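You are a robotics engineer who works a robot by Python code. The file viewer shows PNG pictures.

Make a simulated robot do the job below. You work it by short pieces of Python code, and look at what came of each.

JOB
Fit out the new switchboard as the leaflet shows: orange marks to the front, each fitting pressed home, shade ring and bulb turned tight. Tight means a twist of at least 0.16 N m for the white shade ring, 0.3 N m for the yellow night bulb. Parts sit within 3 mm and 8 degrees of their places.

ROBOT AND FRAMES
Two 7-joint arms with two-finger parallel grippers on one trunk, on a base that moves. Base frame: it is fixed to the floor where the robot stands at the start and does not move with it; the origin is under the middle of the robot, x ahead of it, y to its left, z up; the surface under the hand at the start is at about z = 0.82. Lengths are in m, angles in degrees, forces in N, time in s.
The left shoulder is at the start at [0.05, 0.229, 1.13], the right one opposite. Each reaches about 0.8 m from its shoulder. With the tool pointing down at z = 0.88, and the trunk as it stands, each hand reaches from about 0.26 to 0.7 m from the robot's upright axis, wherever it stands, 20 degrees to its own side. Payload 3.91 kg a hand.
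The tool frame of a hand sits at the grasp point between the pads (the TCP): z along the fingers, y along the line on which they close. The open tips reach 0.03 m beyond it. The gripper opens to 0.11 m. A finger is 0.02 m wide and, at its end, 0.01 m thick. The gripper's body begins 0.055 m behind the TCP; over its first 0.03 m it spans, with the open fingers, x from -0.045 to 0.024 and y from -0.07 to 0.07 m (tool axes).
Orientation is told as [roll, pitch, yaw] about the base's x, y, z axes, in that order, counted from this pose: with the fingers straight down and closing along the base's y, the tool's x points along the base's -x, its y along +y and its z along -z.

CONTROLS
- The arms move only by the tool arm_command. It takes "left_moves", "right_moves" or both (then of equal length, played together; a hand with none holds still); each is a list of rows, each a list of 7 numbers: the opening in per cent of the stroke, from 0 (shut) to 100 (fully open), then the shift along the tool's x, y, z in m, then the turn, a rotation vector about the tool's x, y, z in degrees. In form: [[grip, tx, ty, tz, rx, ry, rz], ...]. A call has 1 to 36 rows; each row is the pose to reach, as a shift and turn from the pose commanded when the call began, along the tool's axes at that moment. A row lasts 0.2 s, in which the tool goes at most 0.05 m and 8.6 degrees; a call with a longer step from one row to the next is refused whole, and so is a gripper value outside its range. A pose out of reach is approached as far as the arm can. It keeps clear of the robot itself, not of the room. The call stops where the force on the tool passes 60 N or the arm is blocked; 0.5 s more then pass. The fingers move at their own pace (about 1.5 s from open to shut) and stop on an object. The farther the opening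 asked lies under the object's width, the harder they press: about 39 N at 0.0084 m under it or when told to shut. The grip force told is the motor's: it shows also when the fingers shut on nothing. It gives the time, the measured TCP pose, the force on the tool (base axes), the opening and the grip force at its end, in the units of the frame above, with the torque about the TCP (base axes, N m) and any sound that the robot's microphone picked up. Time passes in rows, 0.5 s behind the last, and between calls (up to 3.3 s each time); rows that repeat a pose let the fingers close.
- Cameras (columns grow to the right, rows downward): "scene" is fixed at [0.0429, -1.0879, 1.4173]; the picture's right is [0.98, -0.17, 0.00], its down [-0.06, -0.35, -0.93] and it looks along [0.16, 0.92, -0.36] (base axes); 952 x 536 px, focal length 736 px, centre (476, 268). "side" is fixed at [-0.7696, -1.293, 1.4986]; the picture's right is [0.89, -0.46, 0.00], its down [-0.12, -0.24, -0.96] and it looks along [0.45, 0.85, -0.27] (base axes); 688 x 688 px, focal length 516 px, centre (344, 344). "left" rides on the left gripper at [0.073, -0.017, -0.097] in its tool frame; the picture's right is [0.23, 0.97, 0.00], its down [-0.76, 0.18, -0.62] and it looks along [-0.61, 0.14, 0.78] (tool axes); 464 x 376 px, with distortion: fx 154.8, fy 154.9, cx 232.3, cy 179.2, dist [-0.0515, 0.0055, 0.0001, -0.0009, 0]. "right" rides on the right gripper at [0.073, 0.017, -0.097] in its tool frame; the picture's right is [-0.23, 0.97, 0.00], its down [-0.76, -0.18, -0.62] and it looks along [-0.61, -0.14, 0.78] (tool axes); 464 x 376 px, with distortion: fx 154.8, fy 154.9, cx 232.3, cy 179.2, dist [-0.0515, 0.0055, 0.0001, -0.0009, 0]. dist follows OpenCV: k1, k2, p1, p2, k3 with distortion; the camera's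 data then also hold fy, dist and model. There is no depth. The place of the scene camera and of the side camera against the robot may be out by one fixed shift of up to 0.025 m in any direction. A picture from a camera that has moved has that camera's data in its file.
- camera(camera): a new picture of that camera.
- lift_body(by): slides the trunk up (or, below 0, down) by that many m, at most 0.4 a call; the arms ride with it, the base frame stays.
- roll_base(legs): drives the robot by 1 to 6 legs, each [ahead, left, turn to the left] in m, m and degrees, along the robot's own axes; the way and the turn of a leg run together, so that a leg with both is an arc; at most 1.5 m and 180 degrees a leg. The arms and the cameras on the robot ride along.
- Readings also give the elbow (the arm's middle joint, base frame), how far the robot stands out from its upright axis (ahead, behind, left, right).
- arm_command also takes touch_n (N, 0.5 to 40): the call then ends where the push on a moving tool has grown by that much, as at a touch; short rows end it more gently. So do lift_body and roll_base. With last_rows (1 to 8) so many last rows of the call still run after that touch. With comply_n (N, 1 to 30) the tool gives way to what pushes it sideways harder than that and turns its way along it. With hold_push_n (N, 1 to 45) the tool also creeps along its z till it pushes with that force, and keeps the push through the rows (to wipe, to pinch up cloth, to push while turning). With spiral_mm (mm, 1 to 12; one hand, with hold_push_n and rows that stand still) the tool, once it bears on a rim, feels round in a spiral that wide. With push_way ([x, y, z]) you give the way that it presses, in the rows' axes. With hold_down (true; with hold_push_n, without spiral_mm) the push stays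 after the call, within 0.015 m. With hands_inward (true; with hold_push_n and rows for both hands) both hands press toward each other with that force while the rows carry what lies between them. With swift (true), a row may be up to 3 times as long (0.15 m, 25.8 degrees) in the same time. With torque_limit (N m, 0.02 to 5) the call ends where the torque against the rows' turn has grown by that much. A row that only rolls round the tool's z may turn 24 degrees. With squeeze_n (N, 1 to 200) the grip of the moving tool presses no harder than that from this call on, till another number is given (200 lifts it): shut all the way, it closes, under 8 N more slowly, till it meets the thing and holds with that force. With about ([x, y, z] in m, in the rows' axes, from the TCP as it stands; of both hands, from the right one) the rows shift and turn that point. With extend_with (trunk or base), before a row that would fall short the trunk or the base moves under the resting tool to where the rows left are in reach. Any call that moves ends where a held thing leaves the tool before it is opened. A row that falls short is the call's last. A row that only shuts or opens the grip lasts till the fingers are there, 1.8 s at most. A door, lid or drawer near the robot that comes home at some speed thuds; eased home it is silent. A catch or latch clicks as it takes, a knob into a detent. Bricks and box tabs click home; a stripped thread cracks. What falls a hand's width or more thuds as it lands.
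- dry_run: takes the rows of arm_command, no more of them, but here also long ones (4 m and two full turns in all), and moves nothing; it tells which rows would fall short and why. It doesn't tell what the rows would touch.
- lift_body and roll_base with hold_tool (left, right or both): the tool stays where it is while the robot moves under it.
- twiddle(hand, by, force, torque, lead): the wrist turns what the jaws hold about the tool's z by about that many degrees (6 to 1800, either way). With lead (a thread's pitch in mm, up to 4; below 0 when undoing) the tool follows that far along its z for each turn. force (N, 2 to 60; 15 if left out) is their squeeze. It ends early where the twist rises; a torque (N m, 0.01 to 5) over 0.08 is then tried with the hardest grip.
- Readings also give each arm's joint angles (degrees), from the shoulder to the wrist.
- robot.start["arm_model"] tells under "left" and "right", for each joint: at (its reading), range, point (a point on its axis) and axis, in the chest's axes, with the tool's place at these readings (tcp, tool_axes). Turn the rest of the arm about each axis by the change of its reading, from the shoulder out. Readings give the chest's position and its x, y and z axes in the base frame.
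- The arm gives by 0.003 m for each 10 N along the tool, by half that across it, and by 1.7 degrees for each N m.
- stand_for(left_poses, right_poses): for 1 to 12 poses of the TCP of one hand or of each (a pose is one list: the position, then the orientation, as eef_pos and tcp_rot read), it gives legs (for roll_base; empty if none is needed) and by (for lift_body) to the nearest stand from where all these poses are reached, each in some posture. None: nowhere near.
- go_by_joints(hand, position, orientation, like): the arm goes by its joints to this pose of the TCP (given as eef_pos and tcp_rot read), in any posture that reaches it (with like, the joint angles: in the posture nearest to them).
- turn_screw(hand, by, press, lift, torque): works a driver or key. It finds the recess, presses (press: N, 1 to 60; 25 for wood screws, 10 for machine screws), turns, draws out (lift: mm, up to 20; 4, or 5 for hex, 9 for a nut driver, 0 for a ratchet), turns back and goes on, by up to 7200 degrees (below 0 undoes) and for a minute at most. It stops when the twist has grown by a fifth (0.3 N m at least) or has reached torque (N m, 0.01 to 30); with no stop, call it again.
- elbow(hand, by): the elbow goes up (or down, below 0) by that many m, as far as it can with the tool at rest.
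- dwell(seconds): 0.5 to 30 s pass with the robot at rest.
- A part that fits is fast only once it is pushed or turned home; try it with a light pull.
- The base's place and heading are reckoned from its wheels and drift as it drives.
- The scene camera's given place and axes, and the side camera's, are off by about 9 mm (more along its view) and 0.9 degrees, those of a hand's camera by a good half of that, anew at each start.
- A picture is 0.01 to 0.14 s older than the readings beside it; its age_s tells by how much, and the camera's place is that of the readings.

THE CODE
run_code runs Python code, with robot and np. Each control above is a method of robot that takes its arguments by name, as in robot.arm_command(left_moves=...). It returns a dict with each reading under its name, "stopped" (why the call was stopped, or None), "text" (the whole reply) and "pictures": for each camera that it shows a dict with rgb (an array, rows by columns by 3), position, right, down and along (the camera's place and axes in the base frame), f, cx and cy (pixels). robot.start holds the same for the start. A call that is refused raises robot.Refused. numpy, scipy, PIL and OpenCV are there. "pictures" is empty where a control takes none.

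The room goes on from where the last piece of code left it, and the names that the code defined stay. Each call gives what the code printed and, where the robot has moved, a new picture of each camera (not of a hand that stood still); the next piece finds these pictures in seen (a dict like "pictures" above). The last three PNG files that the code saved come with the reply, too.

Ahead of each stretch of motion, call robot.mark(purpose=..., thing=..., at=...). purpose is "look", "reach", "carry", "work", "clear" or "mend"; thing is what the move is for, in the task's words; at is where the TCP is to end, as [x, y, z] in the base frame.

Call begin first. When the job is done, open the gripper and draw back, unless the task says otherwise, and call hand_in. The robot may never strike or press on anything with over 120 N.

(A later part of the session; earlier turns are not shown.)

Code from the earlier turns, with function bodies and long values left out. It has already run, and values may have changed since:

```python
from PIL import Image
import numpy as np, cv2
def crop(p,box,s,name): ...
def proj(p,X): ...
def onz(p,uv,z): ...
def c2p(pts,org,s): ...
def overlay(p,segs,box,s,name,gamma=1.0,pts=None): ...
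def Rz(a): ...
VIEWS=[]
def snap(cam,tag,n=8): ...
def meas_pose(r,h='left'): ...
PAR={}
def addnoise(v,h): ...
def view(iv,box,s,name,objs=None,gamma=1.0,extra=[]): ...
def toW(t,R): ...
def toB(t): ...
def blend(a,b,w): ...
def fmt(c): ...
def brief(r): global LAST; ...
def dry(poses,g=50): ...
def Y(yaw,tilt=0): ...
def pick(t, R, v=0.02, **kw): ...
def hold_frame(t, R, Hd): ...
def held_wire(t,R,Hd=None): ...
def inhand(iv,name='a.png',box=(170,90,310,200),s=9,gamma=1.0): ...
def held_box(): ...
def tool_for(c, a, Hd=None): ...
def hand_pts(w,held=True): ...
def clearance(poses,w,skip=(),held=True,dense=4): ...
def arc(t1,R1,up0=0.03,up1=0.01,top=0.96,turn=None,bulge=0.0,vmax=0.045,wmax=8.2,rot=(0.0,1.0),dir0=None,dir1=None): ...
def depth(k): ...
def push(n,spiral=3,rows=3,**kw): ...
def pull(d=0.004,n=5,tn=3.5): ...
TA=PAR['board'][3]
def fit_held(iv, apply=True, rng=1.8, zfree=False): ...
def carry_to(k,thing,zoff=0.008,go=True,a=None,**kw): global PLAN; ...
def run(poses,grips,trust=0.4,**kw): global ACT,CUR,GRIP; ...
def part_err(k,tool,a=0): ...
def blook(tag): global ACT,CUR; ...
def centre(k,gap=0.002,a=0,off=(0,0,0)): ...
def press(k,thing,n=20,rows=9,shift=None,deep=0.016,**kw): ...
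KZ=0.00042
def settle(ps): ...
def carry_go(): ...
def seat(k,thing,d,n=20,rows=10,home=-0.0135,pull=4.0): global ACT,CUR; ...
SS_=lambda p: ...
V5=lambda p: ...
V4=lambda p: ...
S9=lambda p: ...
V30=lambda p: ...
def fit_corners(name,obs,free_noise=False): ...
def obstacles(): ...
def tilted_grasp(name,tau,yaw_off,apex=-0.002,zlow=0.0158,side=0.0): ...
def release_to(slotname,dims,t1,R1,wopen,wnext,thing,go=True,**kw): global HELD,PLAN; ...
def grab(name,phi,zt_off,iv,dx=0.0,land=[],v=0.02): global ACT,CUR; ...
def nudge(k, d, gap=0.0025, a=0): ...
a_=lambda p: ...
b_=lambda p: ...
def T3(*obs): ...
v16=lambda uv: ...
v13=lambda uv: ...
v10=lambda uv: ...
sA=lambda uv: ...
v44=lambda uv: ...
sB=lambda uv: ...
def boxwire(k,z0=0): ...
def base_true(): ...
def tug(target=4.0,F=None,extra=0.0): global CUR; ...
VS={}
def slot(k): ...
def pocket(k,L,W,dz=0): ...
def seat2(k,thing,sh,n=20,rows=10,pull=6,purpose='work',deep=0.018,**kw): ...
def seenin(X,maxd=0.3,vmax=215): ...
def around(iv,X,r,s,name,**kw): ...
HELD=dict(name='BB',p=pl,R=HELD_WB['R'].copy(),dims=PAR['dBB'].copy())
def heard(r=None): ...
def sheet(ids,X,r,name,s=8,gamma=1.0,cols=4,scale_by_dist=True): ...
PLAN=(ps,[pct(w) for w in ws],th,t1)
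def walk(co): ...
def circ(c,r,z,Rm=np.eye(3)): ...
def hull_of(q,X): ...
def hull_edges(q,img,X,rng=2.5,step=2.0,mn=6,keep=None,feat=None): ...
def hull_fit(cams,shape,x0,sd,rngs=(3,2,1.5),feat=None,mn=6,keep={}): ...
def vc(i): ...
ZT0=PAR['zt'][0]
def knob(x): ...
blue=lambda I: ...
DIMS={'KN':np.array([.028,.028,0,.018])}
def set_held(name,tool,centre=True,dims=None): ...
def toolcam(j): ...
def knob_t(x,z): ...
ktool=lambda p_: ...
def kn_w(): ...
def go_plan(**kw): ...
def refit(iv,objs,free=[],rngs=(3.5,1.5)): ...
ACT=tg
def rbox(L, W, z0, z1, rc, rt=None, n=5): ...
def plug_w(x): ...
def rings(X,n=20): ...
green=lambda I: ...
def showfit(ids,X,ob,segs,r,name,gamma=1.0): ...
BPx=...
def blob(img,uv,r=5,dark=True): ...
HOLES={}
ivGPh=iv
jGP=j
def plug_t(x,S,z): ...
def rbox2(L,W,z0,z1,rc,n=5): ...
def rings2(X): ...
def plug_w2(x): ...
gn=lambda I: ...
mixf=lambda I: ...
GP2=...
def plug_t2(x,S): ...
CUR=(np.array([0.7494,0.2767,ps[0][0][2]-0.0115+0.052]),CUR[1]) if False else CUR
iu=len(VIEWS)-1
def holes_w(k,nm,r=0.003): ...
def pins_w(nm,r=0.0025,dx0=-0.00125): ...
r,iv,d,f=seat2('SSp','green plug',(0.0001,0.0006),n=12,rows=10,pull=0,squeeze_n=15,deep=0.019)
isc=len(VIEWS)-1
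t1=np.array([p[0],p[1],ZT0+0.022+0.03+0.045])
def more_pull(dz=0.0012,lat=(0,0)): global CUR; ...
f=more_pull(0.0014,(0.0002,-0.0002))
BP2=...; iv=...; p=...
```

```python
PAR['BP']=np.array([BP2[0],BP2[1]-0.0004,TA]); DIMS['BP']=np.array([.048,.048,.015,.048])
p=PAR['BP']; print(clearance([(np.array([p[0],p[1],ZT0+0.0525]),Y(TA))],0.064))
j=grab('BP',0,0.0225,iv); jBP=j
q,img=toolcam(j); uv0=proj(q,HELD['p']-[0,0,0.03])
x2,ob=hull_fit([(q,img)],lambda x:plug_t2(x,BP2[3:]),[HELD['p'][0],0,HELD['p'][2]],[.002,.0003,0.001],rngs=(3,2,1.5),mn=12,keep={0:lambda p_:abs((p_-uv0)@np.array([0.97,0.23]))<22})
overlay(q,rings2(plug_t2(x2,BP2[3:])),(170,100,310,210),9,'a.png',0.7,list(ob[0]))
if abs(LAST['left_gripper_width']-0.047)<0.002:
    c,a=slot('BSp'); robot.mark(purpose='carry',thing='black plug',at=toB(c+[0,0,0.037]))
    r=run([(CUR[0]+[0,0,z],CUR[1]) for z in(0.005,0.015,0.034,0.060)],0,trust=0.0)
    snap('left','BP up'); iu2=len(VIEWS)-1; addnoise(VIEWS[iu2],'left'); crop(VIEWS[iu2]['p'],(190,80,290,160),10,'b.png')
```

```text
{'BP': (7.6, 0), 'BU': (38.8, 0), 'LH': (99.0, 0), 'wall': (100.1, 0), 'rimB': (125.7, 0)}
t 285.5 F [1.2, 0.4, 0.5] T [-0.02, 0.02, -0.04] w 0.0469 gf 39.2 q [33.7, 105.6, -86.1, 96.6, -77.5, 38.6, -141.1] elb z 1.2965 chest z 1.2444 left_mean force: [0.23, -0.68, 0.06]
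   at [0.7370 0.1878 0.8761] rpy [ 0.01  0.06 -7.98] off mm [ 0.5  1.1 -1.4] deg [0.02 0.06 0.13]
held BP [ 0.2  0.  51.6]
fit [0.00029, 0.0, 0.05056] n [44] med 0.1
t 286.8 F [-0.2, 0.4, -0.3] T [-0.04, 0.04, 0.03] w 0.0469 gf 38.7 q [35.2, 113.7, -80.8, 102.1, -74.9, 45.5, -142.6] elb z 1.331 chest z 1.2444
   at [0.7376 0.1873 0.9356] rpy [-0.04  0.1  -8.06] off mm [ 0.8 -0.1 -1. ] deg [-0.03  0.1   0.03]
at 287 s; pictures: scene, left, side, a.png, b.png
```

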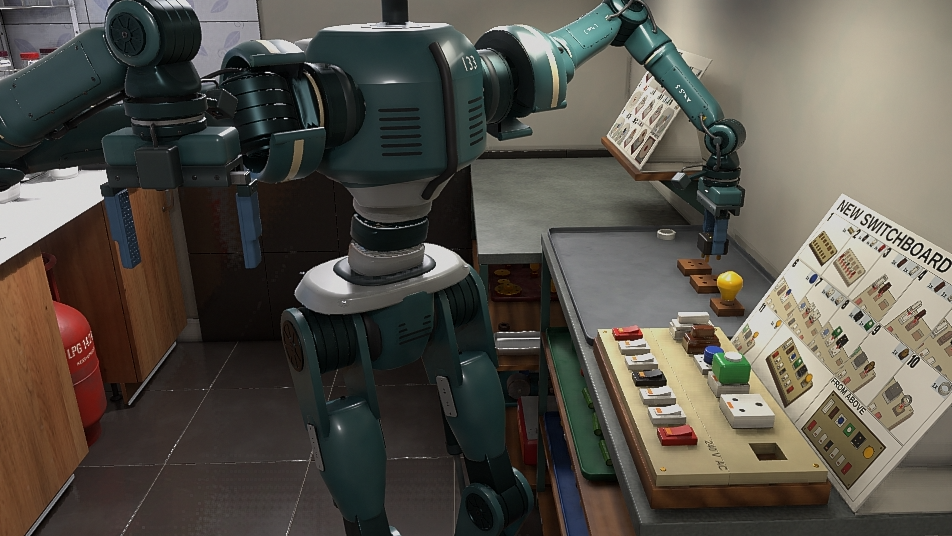

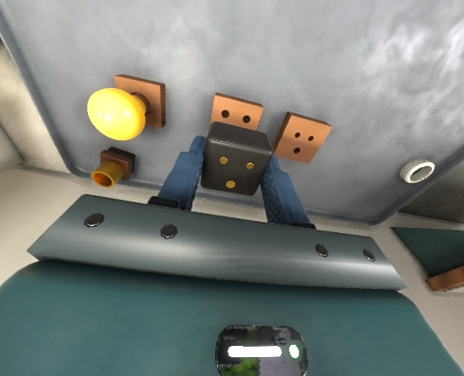

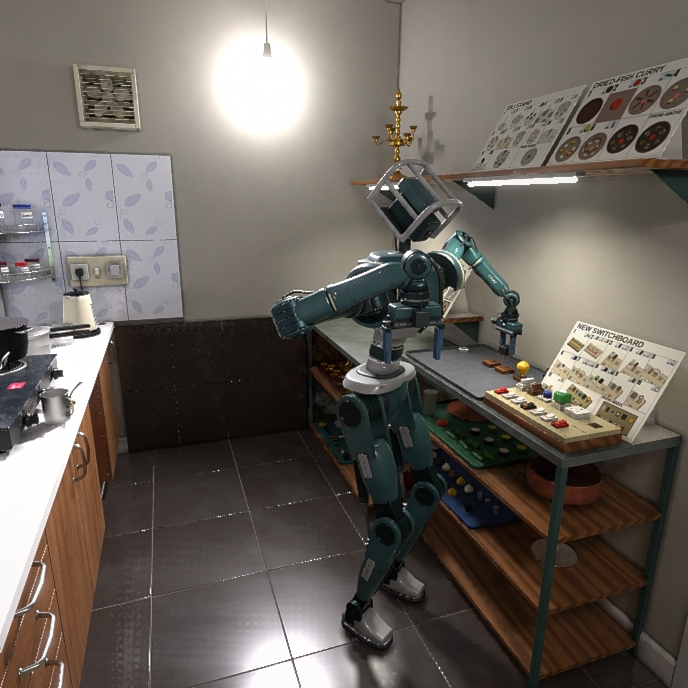

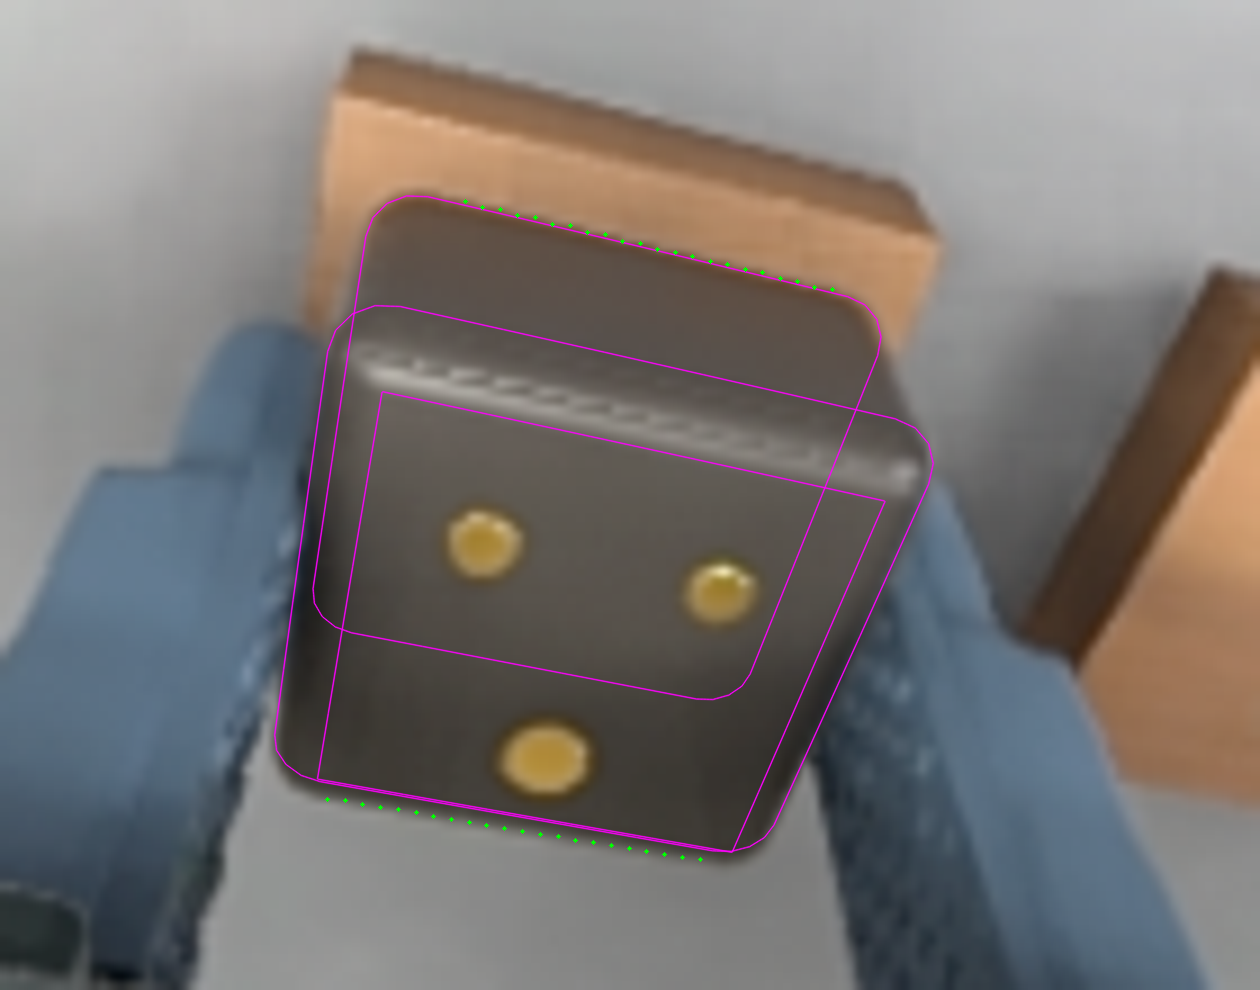

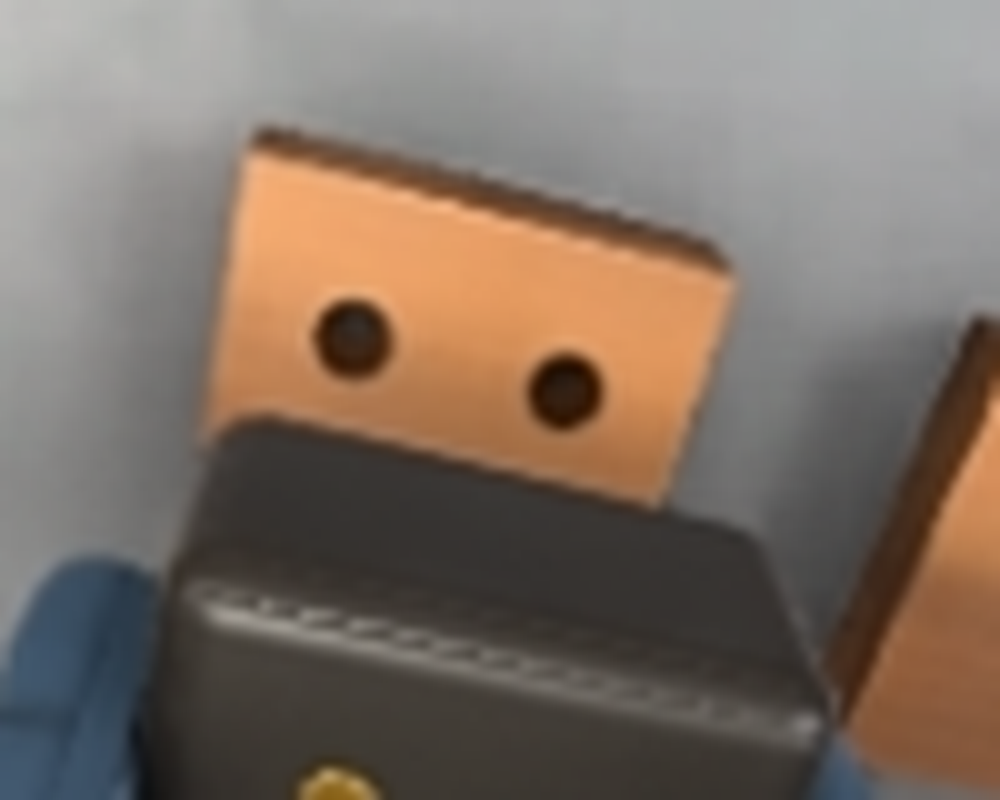

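```python
qq,im=vc(iu2); hx=[]
for cpt in((353,338),(565,391)):
    uv=blob(im,c2p(cpt,(190,80),10),6); X=onz(qq,uv,ZT0+0.015); l=Rz(TA).T@(X-[BP2[0],BP2[1],ZT0]); hx.append(l[0]); print(np.round(l*1000,2))
for uv in((297,135),(310,138),(297,150)):
    uv=blob(im,uv,5); X=onz(qq,uv,ZT0+0.015); print('GP block',np.round(Rz(TA).T@(X-[GP2[0],GP2[1],ZT0])*1000,2))
HELD['p']=np.array([0.00025,0,0.0509]); off=HOLES['BS'][:2,0].mean()-np.mean(hx); print(off)
VS['BSp']=('R5',(off,0.0002,0.019),0)
carry_to('BSp','black plug',go=False,top=1.015,up0=0.005,up1=0.03,bulge=-0.04,zoff=0.008)
ps=PLAN[0]; print(dry(ps+[(ps[-1][0]-[0,0,0.03],ps[-1][1])],0))
```

```text
[-11.34 -13.06  15.  ]
[-11.32  12.32  15.  ]
GP block [ -8.15 -10.14  15.  ]
GP block [-8.36  8.89 15.  ]
GP block [11.71 -0.53 15.  ]
3.372072704841203e-05
17 {'R5': (8.0, 16), 'R4': (13.1, 16), 'board': (27.0, 16), 'BU': (34.5, 3), 'F6': (58.4, 16)} every row is in reach
every row is in reach
at 287 s; pictures: scene, side
```

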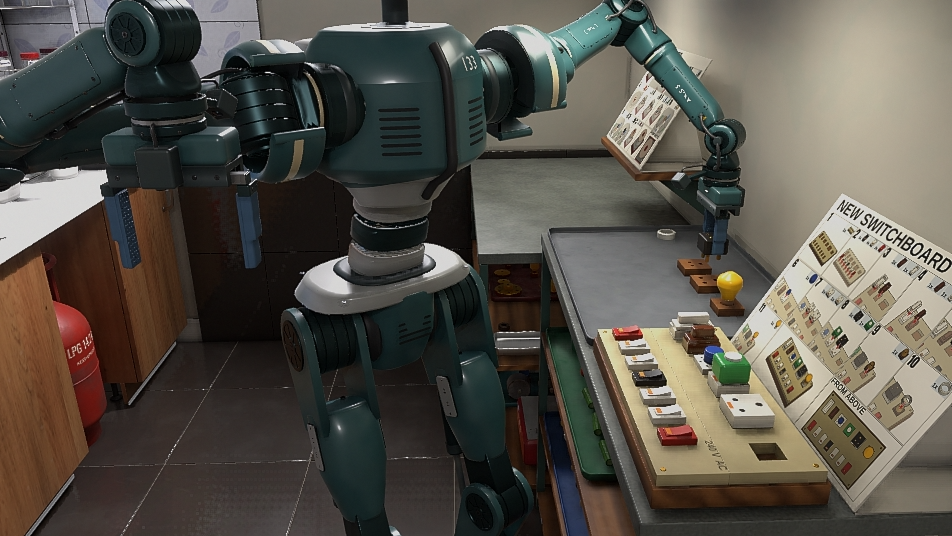

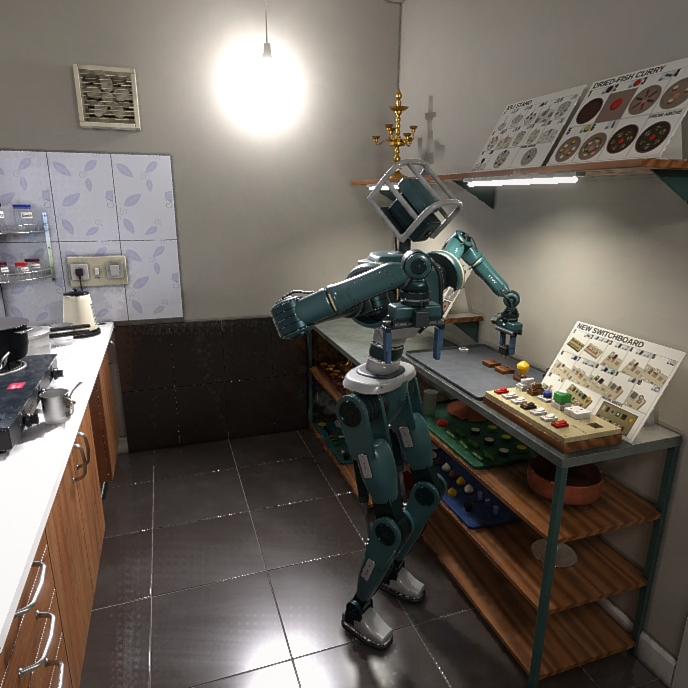

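```python
VS['BSp']=('R5',(0.0007,0.0002,0.019),0)
carry_to('BSp','black plug',go=False,top=1.015,up0=0.005,up1=0.03,bulge=-0.04,zoff=0.008)
iv=carry_go(); d,rv=part_err('BSp',ACT)
snap('scene','BP hover'); isc=len(VIEWS)-1; view(isc,(718,370,778,425),17,'b.png',objs=[],extra=holes_w('R5','BS',0.0038)+pins_w('BS',0.0035,-0.0007))
```

```text
17 {'R5': (8.0, 16), 'R4': (13.1, 16), 'board': (27.0, 16), 'BU': (34.5, 3), 'F6': (59.1, 16)} every row is in reach
t 290.7 F [-0.7, 0.2, 0.0] T [-0.02, -0.02, 0.0] w 0.0469 gf 39.0 q [61.9, 28.4, -63.9, 74.8, -116.8, 94.1, -86.9] elb z 1.1177 chest z 1.2459
   at [0.5384 -0.3192 0.9424] rpy [ 0.    0.01 -7.97] off mm [ 0.5 -0.3 -2.3] deg [-0.   -0.03  0.15]
view 133 {'B': 5, 'R6': 16} (21, 0.48) noise mm [-0.7  1.1  0.2] deg [0.   0.02 0.  ]
   part vs BSp mm [-0.26  0.86  5.95] deg [ 0.   -0.01  0.15]
at 291 s; pictures: scene, left, side, b.png
```

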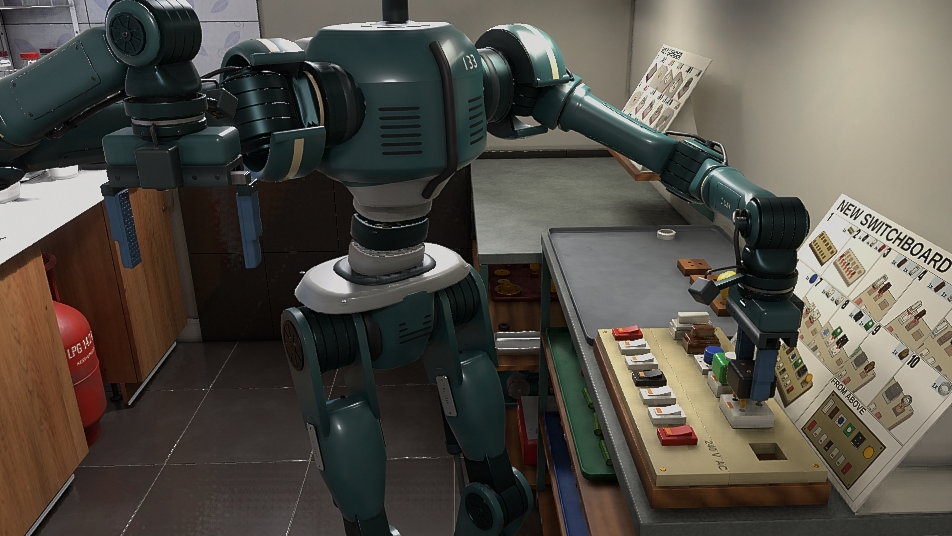

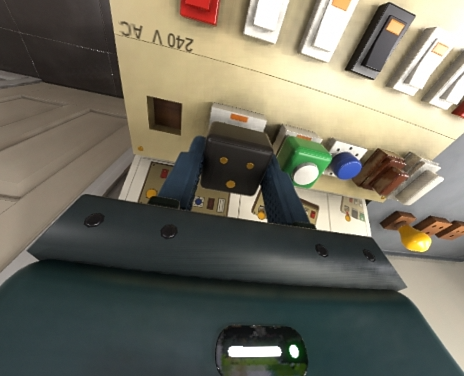

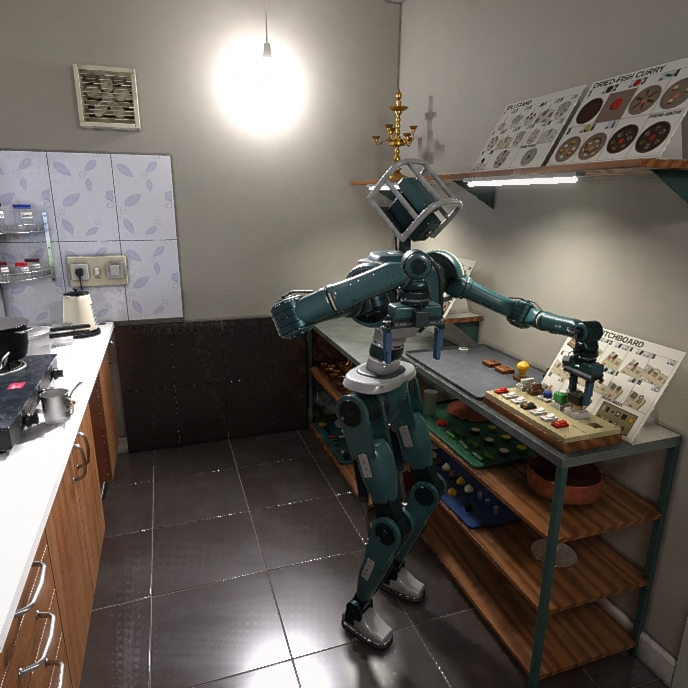

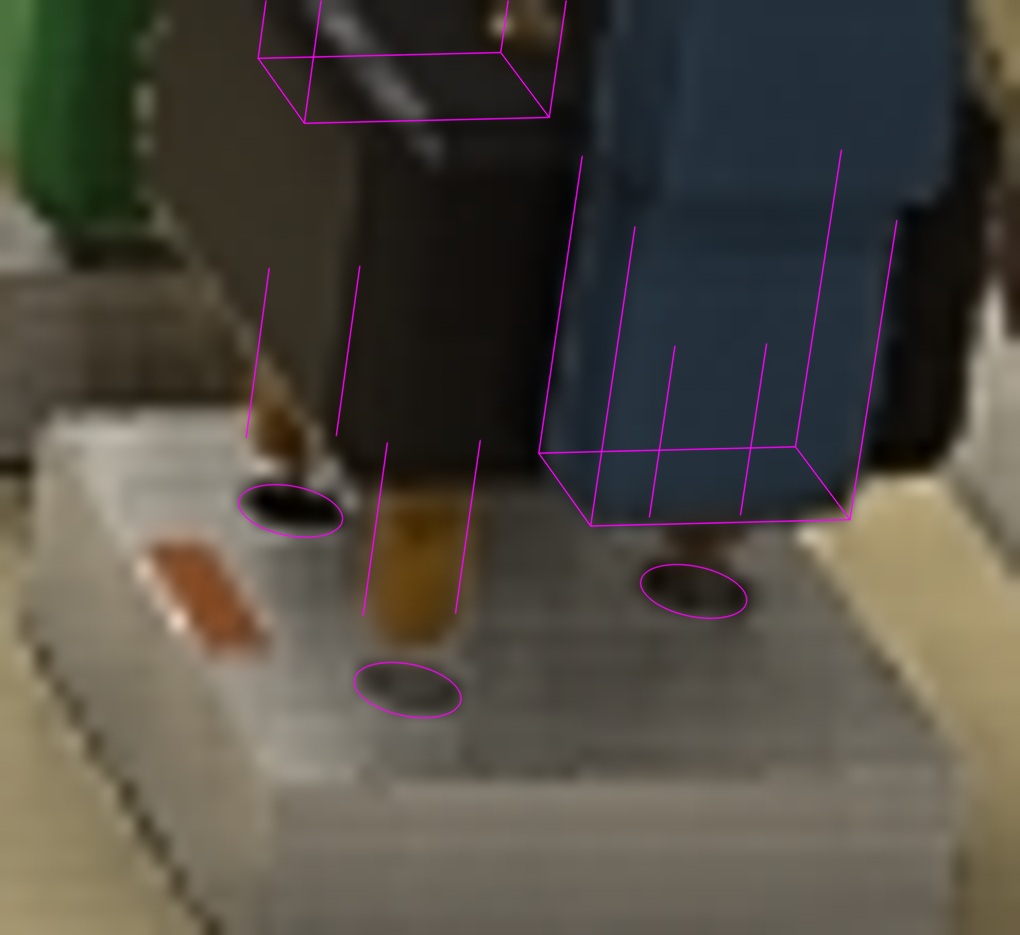

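```python
r,iv,d,f=seat2('BSp','black plug',(0.0,-0.0003),n=12,rows=10,pull=0,squeeze_n=15,deep=0.021)
snap('scene','BP in'); isc=len(VIEWS)-1; view(isc,(715,370,785,435),14,'b.png',objs=[],extra=pocket('R5',.0526,.0526,0.019))
```

```text
t 293.0 F [2.8, 1.4, 9.2] T [0.13, -0.05, -0.03] w 0.0477 gf 17.3 q [60.5, 27.7, -64.9, 72.6, -117.8, 91.5, -87.8] elb z 1.1128 chest z 1.2451 left_mean force: [2.3, 0.42, 6.6] heard: snap
   at [0.5397 -0.3194 0.9220] rpy [ 0.01 -0.12 -8.03] off mm [  1.9  -1.  -20.7] deg [-0.02 -0.15  0.06]
view 135 {'B': 4, 'R6': 15} (19, 0.41) noise mm [-1.5  0.5  0. ] deg [-0.01  0.03 -0.01]
   part vs BSp mm [  0.36   0.09 -14.75] deg [-0.01 -0.13  0.08]
at 293 s; pictures: scene, left, side, b.png
```

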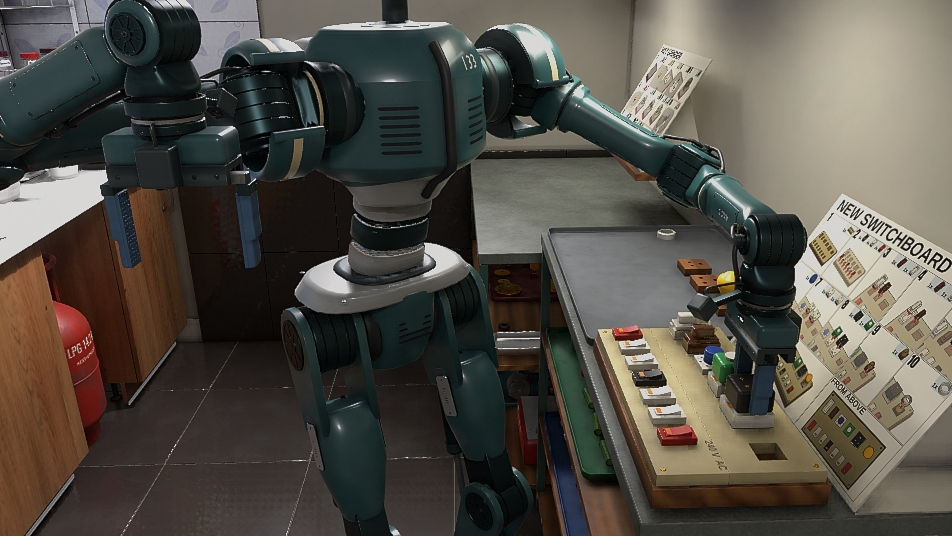

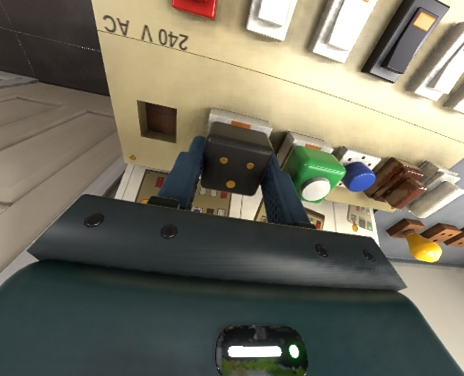

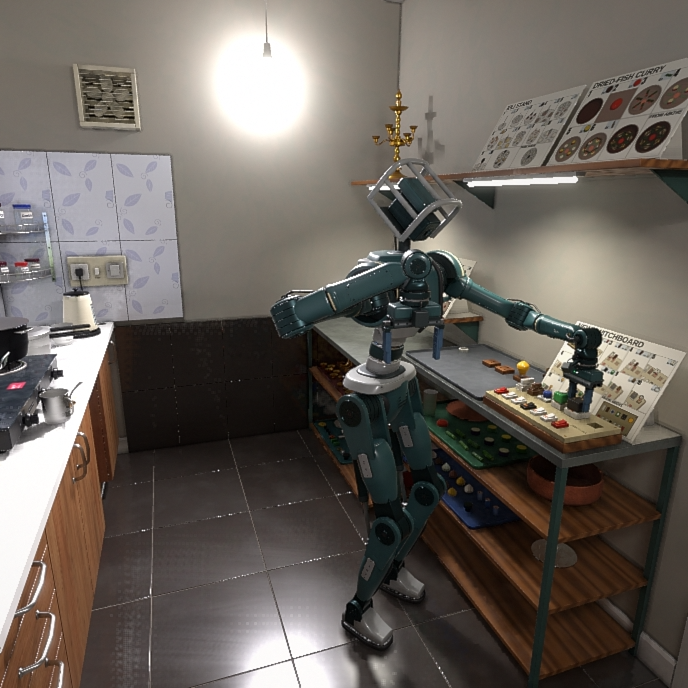

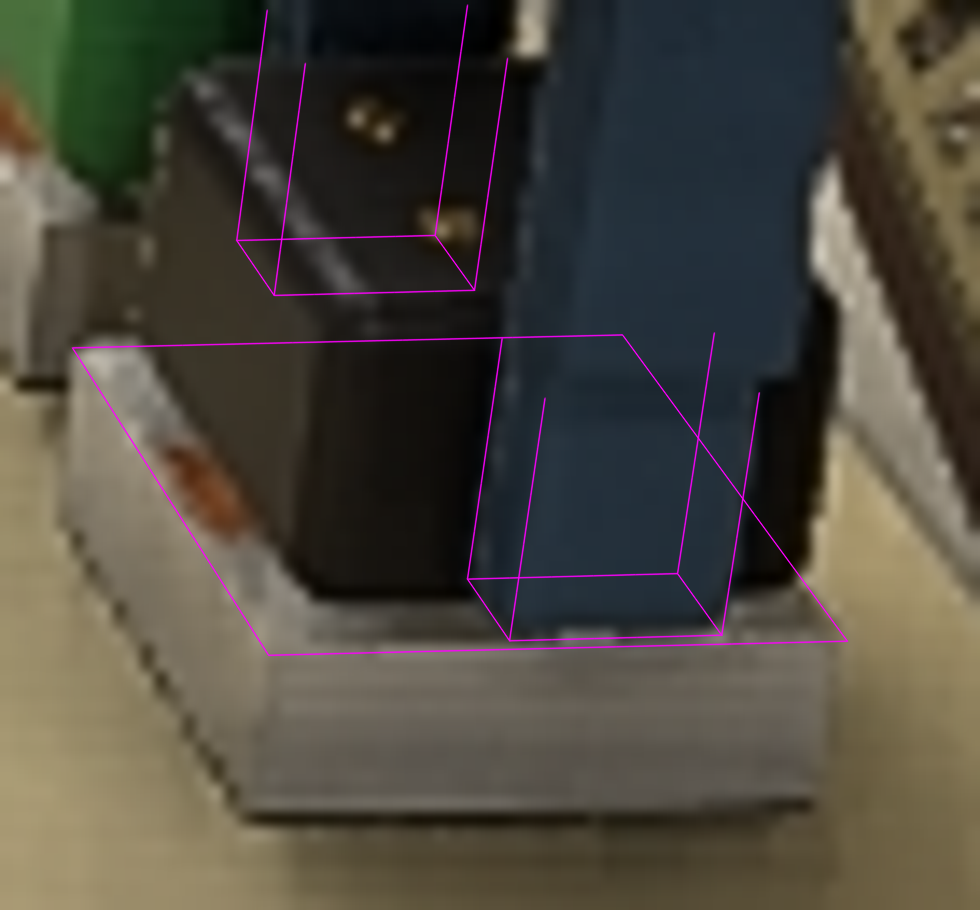

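```python
F=r['left_force'][2]; z=ACT[0][2]; CUR=(np.array([CUR[0][0],CUR[0][1],z-F*KZ]),CUR[1])
p=(np.array([CUR[0][0]+0.0004,CUR[0][1],z+0.0028]),CUR[1]); z0=toW(*meas_pose(LAST))[0][2]
r=run([blend(CUR,p,0.75),p,p,p],0,trust=0.0); f=r['left_force'][2]; print('pull',f,(ACT[0][2]-z0)*1000,heard())
CUR=(np.array([p[0][0],p[0][1],z-f*KZ]),CUR[1])
X=np.r_[PAR['LH'][:2],0.858]; L=seenin(X,0.36); print(L)
sheet([l[0] for l in sorted(L,key=lambda l:l[3])[:12]],X,0.05,'a.png',gamma=0.65)
X=np.r_[PAR['RI'][:2],0.831]; L=seenin(X,0.3); print(L)
sheet([l[0] for l in sorted(L,key=lambda l:l[3])[:12]],X,0.03,'b.png',gamma=1.2)
X=np.r_[PAR['BU'][:2],0.865]; L=seenin(X,0.3); print(L)
sheet([l[0] for l in sorted(L,key=lambda l:l[3])[:12]],X,0.06,'c.png',gamma=0.9)
```

```text
t 294.1 F [0.9, -0.1, -0.8] T [-0.04, -0.04, -0.01] w 0.0477 gf 17.3 q [60.6, 28.0, -64.9, 73.3, -117.6, 91.7, -87.5] elb z 1.1133 chest z 1.2455 left_mean force: [1.95, -1.38, -1.2] heard: pop
   at [0.5393 -0.3189 0.9232] rpy [-0.03 -0.1  -7.98] off mm [ 0.7 -0.  -1.6] deg [-0.05 -0.1   0.1 ]
pull -0.8 1.180592915557721 ['heard: pop']
[(66, 'BB hover', [64.0, 131.0], 0.224), (67, 'BB gripped', [27.0, 147.0], 0.2), (120, 'GP hover', [27.0, 155.0], 0.313), (123, 'GP up', [31.0, 152.0], 0.318), (130, 'BP hover', [101.0, 168.0], 0.256), (131, 'BP gripped', [68.0, 196.0], 0.231), (132, 'BP up', [104.0, 164.0], 0.263)]
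[(86, 'BC hover', [394.0, 147.0], 0.278), (87, 'BC gripped', [425.0, 166.0], 0.256), (88, 'BC regripped', [421.0, 165.0], 0.257), (121, 'GP gripped', [406.0, 185.0], 0.276)]
[(55, 'RA hover', [352.0, 114.0], 0.168), (56, 'RA gripped', [380.0, 128.0], 0.141), (66, 'BB hover', [148.0, 190.0], 0.21), (67, 'BB gripped', [135.0, 215.0], 0.186), (120, 'GP hover', [17.0, 88.0], 0.243), (123, 'GP up', [24.0, 87.0], 0.249), (130, 'BP hover', [121.0, 109.0], 0.187), (131, 'BP gripped', [77.0, 128.0], 0.152), (132, 'BP up', [124.0, 105.0], 0.196)]
at 294 s; pictures: scene, side, a.png, b.png, c.png
```

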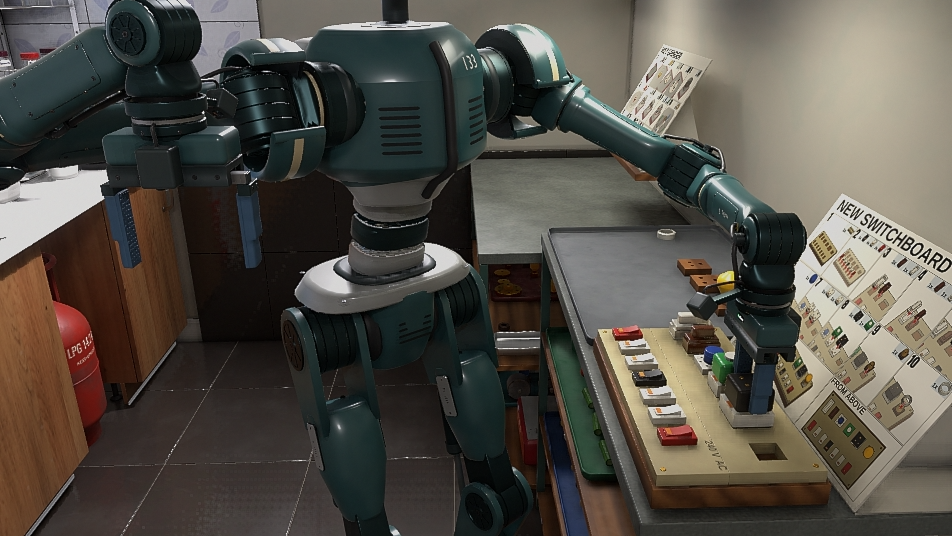

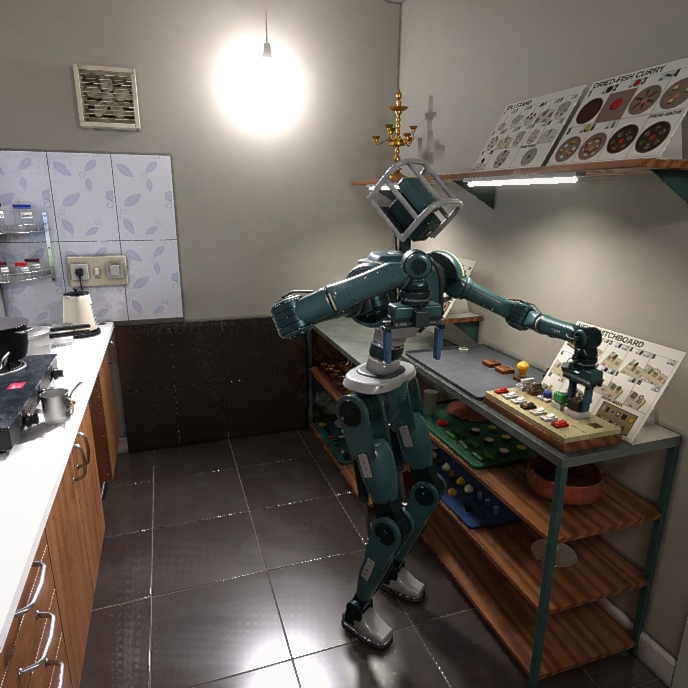

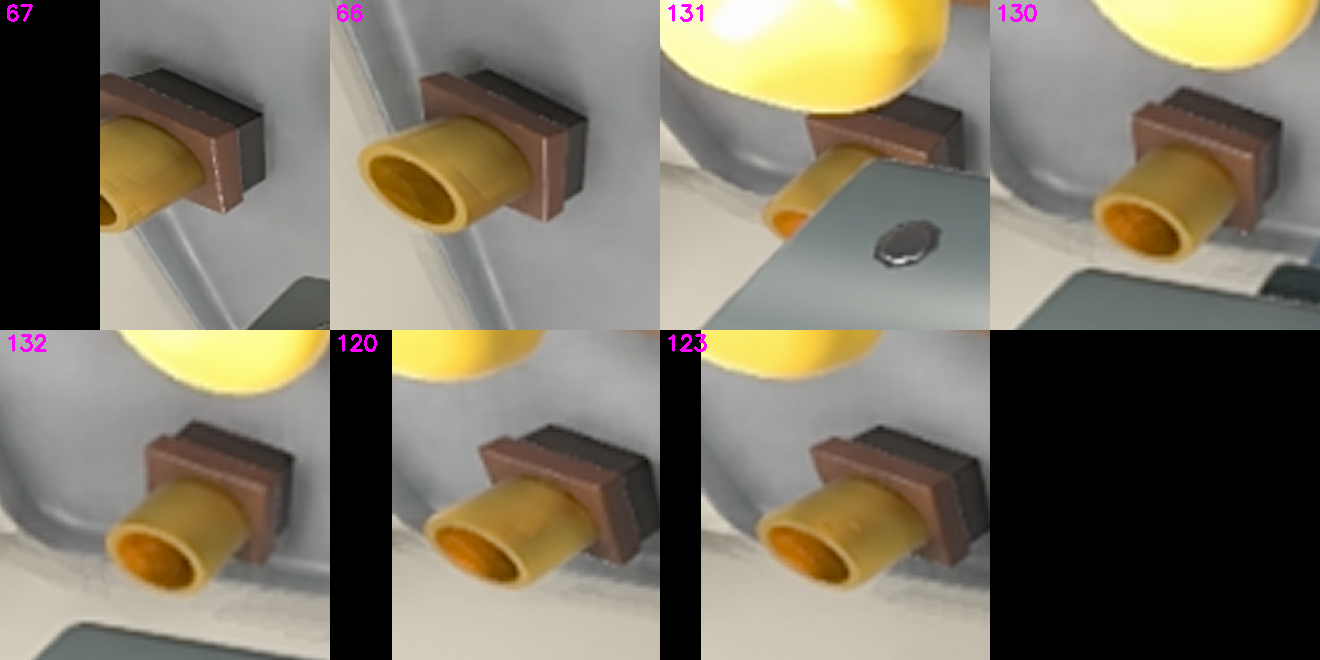

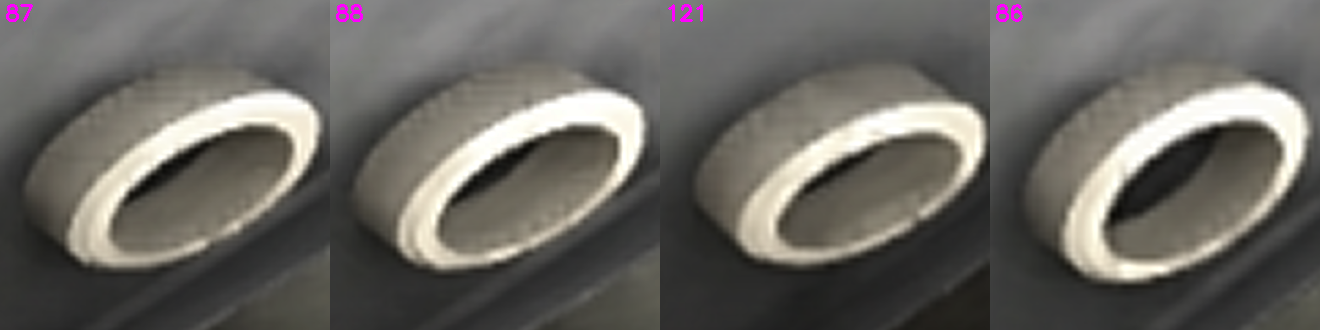

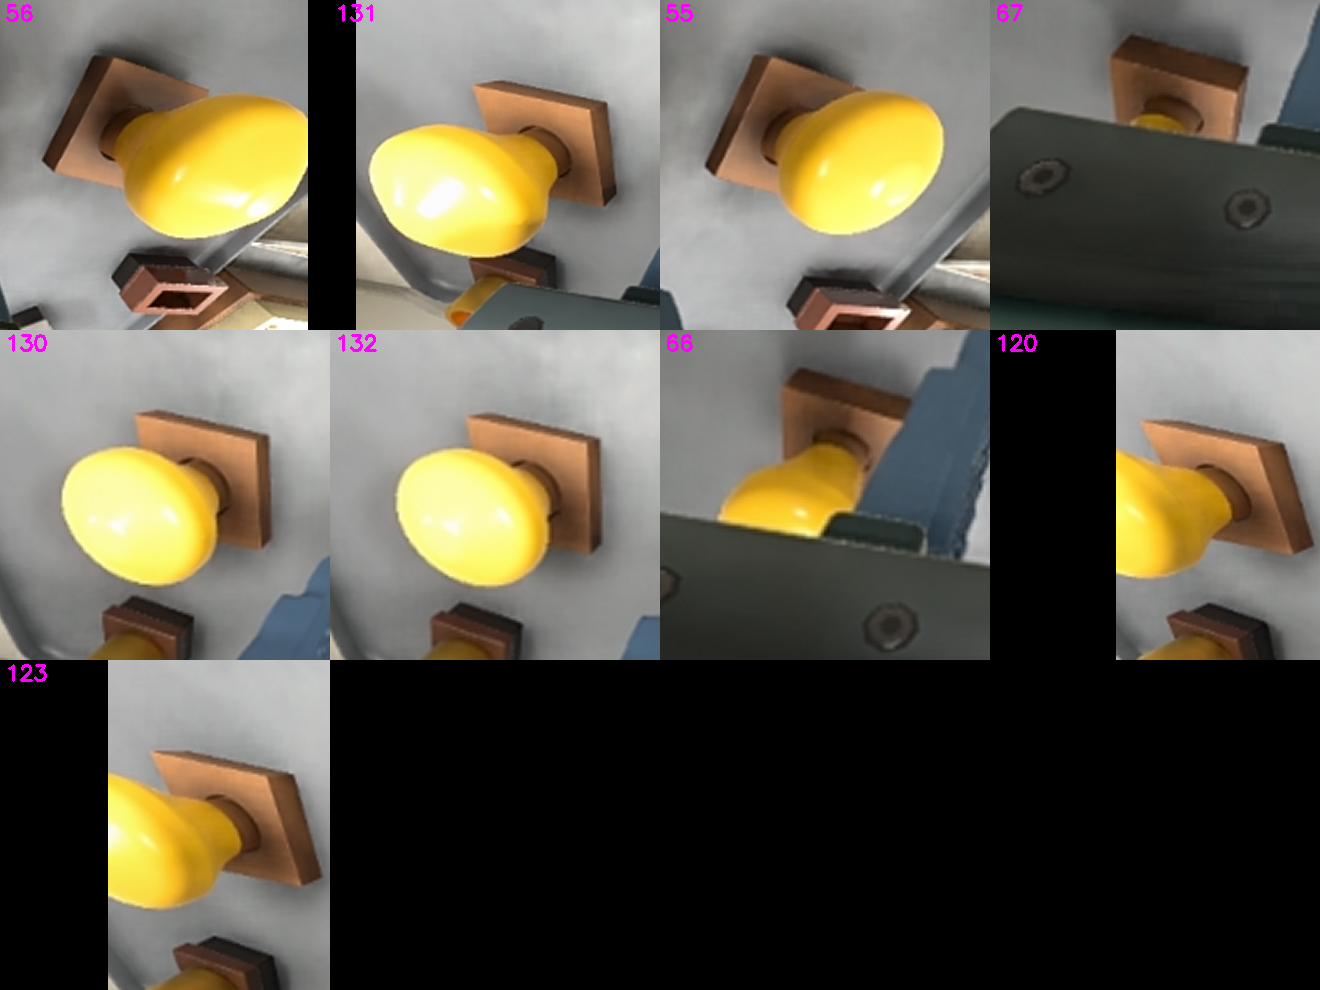

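```python
i_in=isc; iv_in=135
snap('scene','BP pulled'); isc=len(VIEWS)-1; iv=blook('BSp pulled'); d,rv=part_err('BSp',ACT)
def pair(i0,i1,box,s,name,gamma=0.8):
    A=[np.asarray(Image.fromarray(VIEWS[i]['p']['rgb']).crop(box).resize((int((box[2]-box[0])*s),int((box[3]-box[1])*s)),Image.LANCZOS)) for i in (i0,i1)]
    Image.fromarray((255*(np.hstack(A)/255.)**gamma).astype(np.uint8)).save(name)
pair(i_in,isc,(715,380,780,435),10,'a.png'); pair(iv_in,iv,(195,95,285,160),7,'b.png')
for i in(i_in,isc): print(np.round(VIEWS[i]['p']['rgb'][408:432,737:745].mean((1,2))))
```

```text
view 138 {'B': 4, 'R6': 16} (20, 0.34) noise mm [-1.4  0.5  0.1] deg [-0.01  0.02 -0.  ]
   part vs BSp mm [ -0.     0.45 -13.54] deg [-0.04 -0.11  0.13]
[ 21.  20.  21.  18.  13.  73.  84.  77. 116. 110. 111. 102. 107.  98.
  95.  89.  88.  90.  87. 100.  26.  72.  74.  72.]
[ 21.  21.  19.  11.  67.  72.  67. 119. 108. 108. 103. 106. 101.  98.
  94.  93.  94.  90. 102.  29.  37.  72.  75.  73.]
at 294 s; pictures: a.png, b.png
```

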